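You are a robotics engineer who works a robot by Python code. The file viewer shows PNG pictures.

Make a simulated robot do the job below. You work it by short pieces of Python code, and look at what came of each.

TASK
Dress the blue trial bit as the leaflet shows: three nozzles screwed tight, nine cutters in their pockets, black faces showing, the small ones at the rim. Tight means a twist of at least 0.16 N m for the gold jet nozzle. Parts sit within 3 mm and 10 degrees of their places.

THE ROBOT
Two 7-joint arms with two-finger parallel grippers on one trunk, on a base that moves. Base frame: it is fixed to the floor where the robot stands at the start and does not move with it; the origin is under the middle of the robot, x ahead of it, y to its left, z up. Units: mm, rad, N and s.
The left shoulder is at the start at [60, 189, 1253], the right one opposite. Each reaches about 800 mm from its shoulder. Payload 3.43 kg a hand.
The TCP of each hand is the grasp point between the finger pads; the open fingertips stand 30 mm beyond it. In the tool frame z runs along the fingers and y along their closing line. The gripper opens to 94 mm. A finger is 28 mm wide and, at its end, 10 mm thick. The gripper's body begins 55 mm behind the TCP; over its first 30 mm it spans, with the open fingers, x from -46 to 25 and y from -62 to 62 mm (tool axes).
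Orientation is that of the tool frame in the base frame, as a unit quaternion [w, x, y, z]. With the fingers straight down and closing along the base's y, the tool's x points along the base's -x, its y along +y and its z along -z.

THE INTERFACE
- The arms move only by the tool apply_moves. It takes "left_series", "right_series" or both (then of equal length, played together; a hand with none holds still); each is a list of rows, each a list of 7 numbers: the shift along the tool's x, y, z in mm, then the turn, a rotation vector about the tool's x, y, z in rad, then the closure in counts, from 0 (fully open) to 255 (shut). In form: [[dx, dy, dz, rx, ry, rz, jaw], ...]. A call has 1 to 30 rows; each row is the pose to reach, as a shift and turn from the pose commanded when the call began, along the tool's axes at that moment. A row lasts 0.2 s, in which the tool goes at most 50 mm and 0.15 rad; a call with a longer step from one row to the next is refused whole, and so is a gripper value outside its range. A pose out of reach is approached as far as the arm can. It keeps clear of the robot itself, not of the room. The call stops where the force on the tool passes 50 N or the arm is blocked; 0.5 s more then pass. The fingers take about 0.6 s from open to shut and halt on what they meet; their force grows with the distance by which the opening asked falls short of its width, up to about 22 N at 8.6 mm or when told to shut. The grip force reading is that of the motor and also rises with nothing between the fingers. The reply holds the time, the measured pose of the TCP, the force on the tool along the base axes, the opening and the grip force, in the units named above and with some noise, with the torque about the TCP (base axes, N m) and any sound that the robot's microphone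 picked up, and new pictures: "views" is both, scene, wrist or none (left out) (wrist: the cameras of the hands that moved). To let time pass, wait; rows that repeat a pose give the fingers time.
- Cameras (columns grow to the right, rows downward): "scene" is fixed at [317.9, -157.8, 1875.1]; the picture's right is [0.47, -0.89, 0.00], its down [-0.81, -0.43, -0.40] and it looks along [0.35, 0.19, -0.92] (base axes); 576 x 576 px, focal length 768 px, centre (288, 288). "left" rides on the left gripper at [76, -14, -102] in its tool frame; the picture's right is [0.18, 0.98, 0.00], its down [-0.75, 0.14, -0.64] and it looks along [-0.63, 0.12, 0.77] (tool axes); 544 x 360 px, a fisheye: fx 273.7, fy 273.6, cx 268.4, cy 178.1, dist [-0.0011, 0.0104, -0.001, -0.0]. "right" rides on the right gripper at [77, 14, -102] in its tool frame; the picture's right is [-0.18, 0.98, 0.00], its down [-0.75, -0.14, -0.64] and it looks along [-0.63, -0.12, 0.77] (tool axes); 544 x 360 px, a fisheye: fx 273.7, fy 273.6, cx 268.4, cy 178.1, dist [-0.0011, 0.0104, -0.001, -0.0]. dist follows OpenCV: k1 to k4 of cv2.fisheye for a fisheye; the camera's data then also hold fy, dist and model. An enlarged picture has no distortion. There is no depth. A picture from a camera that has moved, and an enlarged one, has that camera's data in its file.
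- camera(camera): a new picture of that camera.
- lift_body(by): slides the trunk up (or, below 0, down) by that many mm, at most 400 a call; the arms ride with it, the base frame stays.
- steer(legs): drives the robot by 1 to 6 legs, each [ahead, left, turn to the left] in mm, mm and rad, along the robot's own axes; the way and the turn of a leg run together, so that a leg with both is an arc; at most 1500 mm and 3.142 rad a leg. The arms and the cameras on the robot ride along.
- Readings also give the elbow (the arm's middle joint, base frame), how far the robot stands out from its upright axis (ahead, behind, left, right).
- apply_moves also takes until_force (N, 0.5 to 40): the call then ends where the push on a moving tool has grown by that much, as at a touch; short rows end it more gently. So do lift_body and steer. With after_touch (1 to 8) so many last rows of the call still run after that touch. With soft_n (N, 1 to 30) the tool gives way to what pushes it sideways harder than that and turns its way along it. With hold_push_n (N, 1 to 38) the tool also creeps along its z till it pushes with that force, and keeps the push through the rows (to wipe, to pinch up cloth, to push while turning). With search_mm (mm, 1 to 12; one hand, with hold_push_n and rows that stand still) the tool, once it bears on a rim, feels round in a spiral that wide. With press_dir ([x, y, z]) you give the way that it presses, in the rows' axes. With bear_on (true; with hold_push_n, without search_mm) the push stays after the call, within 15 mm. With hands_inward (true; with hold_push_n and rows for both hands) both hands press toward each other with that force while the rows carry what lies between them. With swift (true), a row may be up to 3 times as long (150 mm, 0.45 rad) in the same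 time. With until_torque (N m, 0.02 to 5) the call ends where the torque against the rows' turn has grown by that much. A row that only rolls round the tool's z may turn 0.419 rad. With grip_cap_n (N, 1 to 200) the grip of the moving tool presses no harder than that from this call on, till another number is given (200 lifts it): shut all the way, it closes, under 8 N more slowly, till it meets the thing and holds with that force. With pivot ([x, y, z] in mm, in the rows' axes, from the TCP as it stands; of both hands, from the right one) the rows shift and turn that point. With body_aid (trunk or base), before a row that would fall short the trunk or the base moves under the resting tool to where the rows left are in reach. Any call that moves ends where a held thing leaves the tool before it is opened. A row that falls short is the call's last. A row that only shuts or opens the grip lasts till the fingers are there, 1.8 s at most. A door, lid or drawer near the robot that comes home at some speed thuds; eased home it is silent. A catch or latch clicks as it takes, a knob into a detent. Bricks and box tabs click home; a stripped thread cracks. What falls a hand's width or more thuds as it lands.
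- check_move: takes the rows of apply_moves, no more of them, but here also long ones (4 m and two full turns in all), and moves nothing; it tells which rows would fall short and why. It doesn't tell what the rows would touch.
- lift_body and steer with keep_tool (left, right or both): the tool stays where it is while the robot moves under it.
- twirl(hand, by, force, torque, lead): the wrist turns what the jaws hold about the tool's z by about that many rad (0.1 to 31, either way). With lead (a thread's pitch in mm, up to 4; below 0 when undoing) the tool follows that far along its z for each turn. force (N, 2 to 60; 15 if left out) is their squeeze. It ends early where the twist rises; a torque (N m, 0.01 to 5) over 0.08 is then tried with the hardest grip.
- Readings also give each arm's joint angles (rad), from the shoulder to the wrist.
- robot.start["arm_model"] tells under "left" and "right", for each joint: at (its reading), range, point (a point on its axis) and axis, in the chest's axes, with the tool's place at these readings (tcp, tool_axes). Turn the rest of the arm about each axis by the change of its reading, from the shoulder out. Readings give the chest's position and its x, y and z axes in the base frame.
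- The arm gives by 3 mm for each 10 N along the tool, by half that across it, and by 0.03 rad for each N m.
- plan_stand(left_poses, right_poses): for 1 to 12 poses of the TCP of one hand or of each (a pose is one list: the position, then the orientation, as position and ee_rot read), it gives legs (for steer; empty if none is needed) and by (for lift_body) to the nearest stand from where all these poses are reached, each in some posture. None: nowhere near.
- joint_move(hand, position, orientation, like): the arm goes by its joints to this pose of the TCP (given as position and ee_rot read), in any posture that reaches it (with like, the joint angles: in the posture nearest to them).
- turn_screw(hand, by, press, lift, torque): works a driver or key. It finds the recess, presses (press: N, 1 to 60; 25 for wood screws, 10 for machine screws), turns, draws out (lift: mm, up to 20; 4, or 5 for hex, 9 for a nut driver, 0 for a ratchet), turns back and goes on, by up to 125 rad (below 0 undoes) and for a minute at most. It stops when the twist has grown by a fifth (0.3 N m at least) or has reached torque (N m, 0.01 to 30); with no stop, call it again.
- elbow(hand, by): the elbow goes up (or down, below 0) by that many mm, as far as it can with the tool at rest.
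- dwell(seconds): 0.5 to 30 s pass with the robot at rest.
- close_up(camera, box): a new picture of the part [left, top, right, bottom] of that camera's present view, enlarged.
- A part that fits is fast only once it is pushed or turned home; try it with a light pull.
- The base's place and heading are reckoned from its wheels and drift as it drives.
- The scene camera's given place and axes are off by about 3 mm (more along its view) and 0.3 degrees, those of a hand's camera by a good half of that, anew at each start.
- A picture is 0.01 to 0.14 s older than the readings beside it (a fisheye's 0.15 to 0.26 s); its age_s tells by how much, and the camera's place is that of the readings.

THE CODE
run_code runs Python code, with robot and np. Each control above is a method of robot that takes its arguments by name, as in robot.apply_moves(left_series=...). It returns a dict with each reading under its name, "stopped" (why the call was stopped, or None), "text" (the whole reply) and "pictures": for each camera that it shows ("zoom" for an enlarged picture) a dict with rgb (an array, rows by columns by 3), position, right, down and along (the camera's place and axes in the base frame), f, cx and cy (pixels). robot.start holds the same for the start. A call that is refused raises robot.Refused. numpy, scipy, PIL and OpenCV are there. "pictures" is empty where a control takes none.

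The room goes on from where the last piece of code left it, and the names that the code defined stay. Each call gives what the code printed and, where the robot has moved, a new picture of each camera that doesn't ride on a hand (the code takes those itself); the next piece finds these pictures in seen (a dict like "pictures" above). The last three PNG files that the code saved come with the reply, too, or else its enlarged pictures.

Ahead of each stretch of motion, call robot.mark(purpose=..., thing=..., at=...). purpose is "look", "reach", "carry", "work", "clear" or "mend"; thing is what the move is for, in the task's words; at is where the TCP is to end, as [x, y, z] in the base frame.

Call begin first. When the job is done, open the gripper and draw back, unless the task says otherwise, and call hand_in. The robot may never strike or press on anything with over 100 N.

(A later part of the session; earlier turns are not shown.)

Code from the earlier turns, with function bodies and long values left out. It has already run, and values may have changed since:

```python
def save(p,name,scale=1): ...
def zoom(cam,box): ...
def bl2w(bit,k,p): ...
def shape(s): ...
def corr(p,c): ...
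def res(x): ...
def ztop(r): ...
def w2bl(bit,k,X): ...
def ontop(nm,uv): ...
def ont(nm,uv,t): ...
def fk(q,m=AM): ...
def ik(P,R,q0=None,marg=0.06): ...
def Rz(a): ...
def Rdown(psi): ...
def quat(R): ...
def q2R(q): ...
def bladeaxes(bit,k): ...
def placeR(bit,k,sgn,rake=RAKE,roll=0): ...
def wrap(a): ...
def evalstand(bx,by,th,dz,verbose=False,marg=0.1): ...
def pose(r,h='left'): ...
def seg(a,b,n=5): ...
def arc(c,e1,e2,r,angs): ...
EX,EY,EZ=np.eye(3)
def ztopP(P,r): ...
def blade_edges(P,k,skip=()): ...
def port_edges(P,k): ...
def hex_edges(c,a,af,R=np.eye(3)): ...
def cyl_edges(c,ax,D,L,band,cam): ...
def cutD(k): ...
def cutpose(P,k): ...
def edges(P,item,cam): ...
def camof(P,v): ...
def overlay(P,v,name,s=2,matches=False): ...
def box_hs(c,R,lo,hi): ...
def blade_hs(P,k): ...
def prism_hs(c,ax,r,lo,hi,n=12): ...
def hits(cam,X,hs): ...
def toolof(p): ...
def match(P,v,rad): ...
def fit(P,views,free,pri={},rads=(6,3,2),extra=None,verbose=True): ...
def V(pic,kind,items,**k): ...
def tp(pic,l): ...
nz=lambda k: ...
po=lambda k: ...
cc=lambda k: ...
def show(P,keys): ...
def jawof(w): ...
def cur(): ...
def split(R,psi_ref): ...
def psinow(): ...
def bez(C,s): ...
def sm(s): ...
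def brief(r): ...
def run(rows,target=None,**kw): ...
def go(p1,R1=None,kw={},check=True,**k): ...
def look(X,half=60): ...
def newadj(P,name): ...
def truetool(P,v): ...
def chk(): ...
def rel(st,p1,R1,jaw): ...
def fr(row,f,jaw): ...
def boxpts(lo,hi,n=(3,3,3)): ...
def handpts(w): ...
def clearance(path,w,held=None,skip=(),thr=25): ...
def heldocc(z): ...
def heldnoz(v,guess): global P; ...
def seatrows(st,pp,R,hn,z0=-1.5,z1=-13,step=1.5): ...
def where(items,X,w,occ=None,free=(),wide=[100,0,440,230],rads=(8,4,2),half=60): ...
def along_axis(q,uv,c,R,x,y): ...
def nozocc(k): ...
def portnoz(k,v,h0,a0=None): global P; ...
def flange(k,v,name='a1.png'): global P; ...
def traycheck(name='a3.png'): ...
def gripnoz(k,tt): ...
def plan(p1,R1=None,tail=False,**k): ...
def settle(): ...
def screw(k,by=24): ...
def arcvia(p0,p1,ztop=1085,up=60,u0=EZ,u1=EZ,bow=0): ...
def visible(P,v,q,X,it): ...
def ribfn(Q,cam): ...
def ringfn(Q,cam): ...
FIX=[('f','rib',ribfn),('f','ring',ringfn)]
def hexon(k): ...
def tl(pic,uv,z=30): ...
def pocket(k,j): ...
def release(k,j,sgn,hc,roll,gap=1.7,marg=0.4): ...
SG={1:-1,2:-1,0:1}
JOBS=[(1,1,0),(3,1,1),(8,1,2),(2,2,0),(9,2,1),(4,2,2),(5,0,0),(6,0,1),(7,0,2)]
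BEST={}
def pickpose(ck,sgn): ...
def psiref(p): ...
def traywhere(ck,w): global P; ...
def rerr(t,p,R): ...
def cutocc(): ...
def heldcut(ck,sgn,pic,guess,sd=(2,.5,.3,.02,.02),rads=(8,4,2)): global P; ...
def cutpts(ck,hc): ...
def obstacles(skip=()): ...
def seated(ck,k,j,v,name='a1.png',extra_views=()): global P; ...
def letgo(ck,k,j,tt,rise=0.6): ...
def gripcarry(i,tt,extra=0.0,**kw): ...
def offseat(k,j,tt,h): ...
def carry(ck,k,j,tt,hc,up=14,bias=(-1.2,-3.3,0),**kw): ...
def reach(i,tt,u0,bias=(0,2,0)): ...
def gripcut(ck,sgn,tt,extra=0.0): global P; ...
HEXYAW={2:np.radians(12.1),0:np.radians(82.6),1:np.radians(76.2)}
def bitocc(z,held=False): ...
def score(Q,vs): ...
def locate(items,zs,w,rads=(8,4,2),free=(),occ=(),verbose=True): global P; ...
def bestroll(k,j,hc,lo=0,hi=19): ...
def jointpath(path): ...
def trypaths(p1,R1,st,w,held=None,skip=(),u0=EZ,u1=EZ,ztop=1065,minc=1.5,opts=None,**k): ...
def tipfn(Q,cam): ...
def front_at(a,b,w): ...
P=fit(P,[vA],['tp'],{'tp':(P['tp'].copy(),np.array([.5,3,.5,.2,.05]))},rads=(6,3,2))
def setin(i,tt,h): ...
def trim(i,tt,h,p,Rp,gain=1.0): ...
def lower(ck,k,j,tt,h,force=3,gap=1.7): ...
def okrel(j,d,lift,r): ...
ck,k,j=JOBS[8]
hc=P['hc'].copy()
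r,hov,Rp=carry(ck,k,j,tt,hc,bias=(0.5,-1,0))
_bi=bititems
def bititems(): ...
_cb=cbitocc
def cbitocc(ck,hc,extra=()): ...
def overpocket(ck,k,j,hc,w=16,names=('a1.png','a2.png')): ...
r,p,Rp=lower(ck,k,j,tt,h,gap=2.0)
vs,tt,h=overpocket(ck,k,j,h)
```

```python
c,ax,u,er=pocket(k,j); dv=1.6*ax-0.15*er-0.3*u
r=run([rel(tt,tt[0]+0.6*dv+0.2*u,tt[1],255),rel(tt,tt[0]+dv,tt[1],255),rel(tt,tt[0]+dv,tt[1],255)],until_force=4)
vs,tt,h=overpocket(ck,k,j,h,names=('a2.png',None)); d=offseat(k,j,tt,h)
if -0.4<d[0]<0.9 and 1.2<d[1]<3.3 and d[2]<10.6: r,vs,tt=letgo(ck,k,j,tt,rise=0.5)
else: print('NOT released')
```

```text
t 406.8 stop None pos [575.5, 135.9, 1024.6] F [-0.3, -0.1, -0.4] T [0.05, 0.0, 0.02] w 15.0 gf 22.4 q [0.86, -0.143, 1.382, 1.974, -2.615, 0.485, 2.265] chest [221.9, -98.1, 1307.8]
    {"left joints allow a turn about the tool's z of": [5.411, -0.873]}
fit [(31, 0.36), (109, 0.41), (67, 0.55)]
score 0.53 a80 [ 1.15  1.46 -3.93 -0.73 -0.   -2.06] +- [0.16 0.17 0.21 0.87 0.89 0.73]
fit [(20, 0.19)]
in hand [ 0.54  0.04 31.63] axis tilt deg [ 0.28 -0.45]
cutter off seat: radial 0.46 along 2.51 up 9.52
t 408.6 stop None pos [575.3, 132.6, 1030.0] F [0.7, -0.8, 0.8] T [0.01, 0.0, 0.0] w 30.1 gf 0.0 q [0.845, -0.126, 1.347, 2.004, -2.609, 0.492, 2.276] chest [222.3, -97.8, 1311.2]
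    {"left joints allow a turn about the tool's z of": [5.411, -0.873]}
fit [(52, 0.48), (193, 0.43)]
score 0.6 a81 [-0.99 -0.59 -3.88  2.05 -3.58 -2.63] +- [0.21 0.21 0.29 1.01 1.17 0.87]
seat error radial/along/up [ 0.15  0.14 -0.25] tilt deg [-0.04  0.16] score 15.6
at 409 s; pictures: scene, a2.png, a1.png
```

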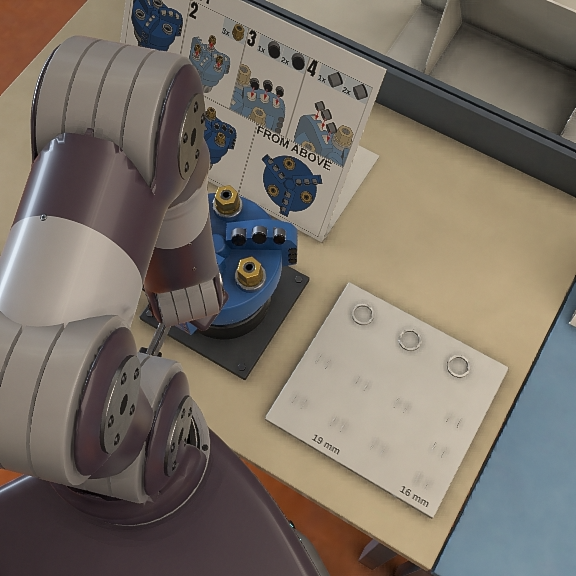

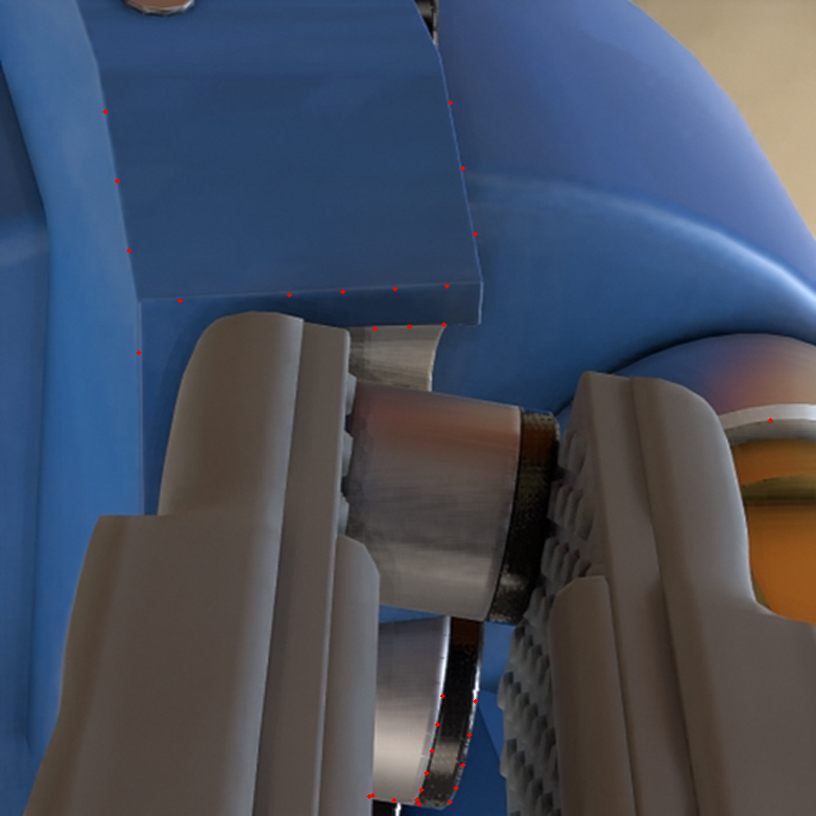

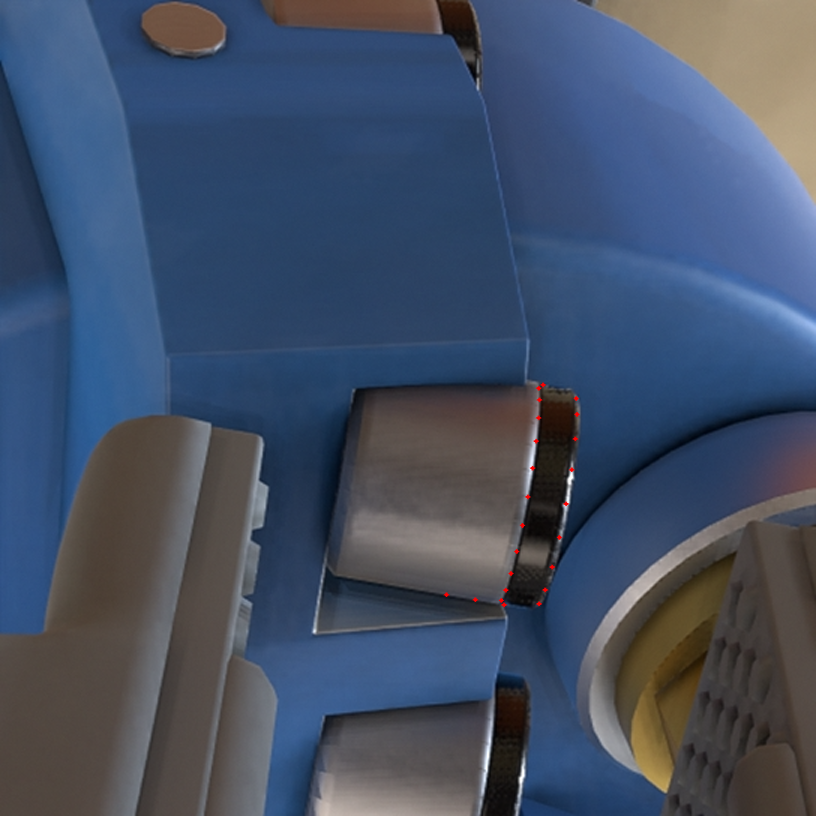

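```python
u=pocket(0,2)[2]; ok=False
for end,ps in (([530,330,1140],20),([560,340,1140],20),([560,300,1130],0)):
    end=np.array(end,float)
    rows,path=plan(end,Rdown(np.radians(ps)),via=[tt[0]+u*35,tt[0]+u*60+[25,10,10],tt[0]+[45,100,110]],start=tt,jaw=0,jw=(0.25,0.8),rot=(0.08,0.9),psi_ref=0.5,tail=True)
    t=robot.check_move(left_series=rows)['text']; print(t); cl=clearance(path[:4],30); cl2=clearance(path[3:],94); print(jointpath(path)[:,:7].T)
    if t.startswith('every') and min(v[0] for v in cl.values())>5 and min(v[0] for v in cl2.values())>15: ok=True; break
assert ok
robot.mark(purpose='clear',thing='blue trial bit',at=end.tolist())
r=run(rows,path[-1])
Sf=zoom('scene',[135,170,315,350]); save(Sf,'a1.png',2)
```

```text
every row is in reach
clear (rows 4): {'blade0': (13.6, 0.0), 'cut01': (19.0, 0.0), 'cut02': (17.4, 0.0)}
clear (rows 9): {}
[[ 0.83  0.82  0.96  1.12  1.25  1.4   1.53  1.65  1.72  1.75  1.75  1.75]
 [-0.15 -0.18 -0.15 -0.01  0.33  0.54  0.57  0.59  0.6   0.61  0.61  0.61]
 [ 1.32  1.2   0.99  0.73  0.18 -0.2  -0.22 -0.22 -0.22 -0.21 -0.22 -0.22]
 [ 2.05  2.14  2.2   2.25  2.46  2.56  2.46  2.37  2.34  2.33  2.33  2.33]
 [-2.59 -2.52 -2.48 -2.41 -2.24 -2.85 -2.85 -2.85 -2.85 -2.85 -2.85 -2.85]
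 [ 0.49  0.44  0.29  0.15  0.06 -0.11 -0.27 -0.37 -0.39 -0.39 -0.39 -0.39]
 [ 2.27  2.2   2.06  1.91  1.7   2.26  2.22  2.15  2.08  2.06  2.06  2.06]]
t 413.1 stop None pos [529.8, 330.3, 1143.6] F [0.6, 0.2, 0.1] T [-0.01, -0.02, -0.02] w 94.2 gf 0.0 q [1.676, 0.377, 0.202, 2.044, 0.0, 0.513, -0.742] chest [220.5, -97.2, 1304.5]
    {"left joints allow a turn about the tool's z of": [2.269, -3.665]}
    err [-1.09  0.22  4.09] rot mrad [ 5.68 -1.01  4.74] read-cam [ 0.89  0.08 -0.49]
at 413 s; pictures: scene, a1.png
```

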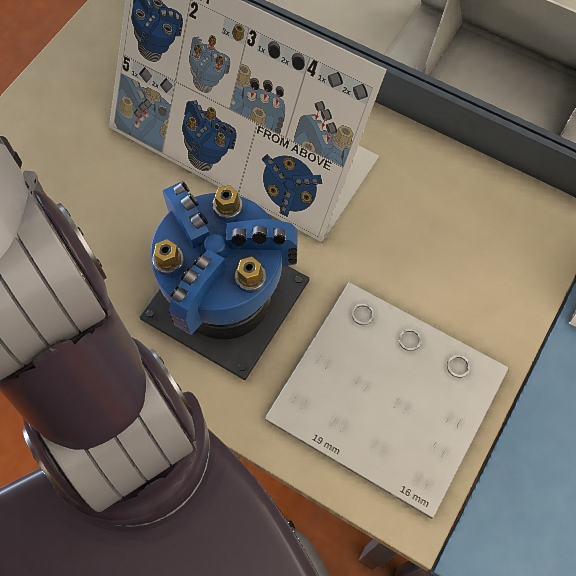

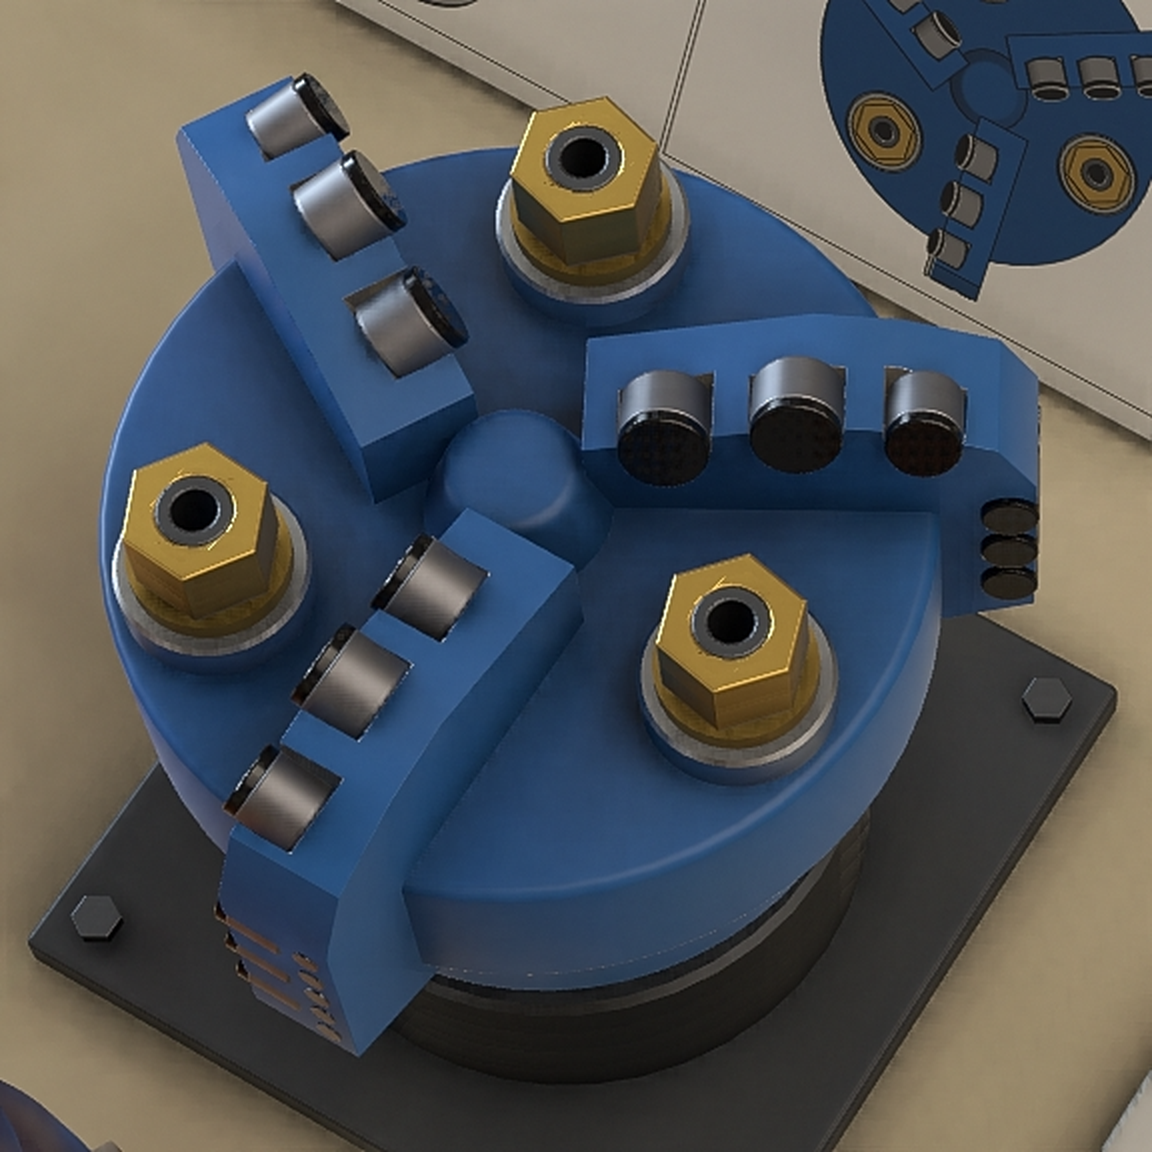

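```python
ZF={0:zoom('scene',[145,235,241,331]),1:zoom('scene',[208,190,304,286]),2:zoom('scene',[150,170,246,266])}
for k in (1,2,0):
    for j in range(3):
        c,ax,u,er=pocket(k,j); D=16. if j==2 else 19.
        def fn(Q,cam,c=c,ax=ax,u=u,er=er,D=D):
            s=Q['sc']; a=ax+s[3]*er+s[4]*u; a=a/np.linalg.norm(a); return cyl_edges(c+s[0]*er+s[1]*ax+s[2]*u,a,D,Q['cl'][0],Q['cl'][1],cam)
        Q=dict(P); Q['sc']=np.zeros(5); v=V(ZF[k],'scene',[('f',0,fn)])
        Q=fit(Q,[v],['sc'],{'sc':(np.zeros(5),np.array([1,2,1,.1,.1]))},rads=(5,3,2),verbose=False)
        print('blade',k,'pocket',j,'offset mm',Q['sc'][:3],'tilt deg',np.degrees(Q['sc'][3:]).round(1),'match',round(score(Q,[v]),2))
for k,z in ((0,ZF[0]),(1,zoom('scene',[205,225,301,321])),(2,ZF[2])):
    fn=lambda Q,cam,k=k: hex_edges(po(k)(Q)+[0,0,Q['pn'][0]],Q['pn'][1],26.9)
    Q=dict(P); Q['pn']=np.array([24.5,HEXYAW[k]]); v=V(z,'scene',[('f',0,fn)]); Q=fit(Q,[v],['pn'],rads=(5,3,2),verbose=False)
    print('nozzle',k,'top over port',Q['pn'][0].round(2),'yaw change',np.degrees(Q['pn'][1]-HEXYAW[k]).round(1),'match',round(score(Q,[v]),2))
save(ZF[1],'a1.png',1)
```

```text
blade 1 pocket 0 offset mm [ 0.19 -0.54 -0.21] tilt deg [-1.  -0.7] match 0.61
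blade 1 pocket 1 offset mm [ 0.32 -0.49 -0.32] tilt deg [-1.  -0.7] match 0.61
blade 1 pocket 2 offset mm [-0.06 -0.3  -0.29] tilt deg [-0.8 -0.4] match 0.55
blade 2 pocket 0 offset mm [ 0.13  0.07 -0.08] tilt deg [-0.3  0.3] match 0.69
blade 2 pocket 1 offset mm [ 0.13  0.13 -0.09] tilt deg [-0.4  0.3] match 0.68
blade 2 pocket 2 offset mm [-0.05  0.22 -0.14] tilt deg [-0.2  0.6] match 0.71
blade 0 pocket 0 offset mm [-0.23  0.02  0.03] tilt deg [-0.2 -0.1] match 0.64
blade 0 pocket 1 offset mm [-0.33  0.12  0.04] tilt deg [ 0.1 -0. ] match 0.6
blade 0 pocket 2 offset mm [-0.17  0.2   0.06] tilt deg [-0.1 -0.3] match 0.71
nozzle 0 top over port 24.1 yaw change 0.2 match 0.5
nozzle 1 top over port 24.42 yaw change 0.1 match 0.55
nozzle 2 top over port 24.12 yaw change 0.2 match 0.45
at 413 s; pictures: a1.png
```

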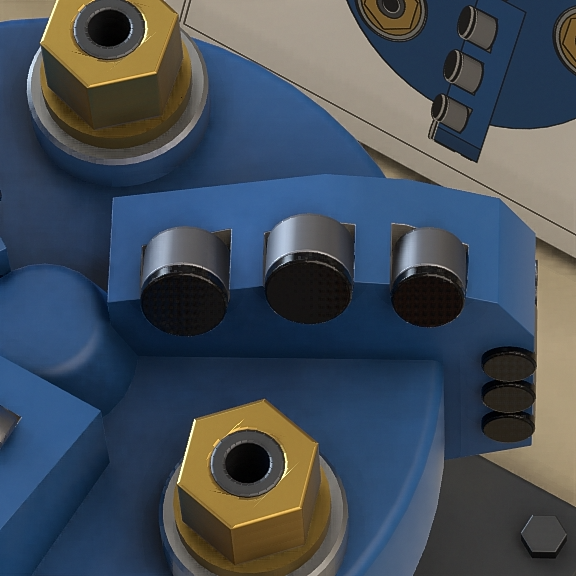

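Request:
hand_in()

```text
Handed in.
```

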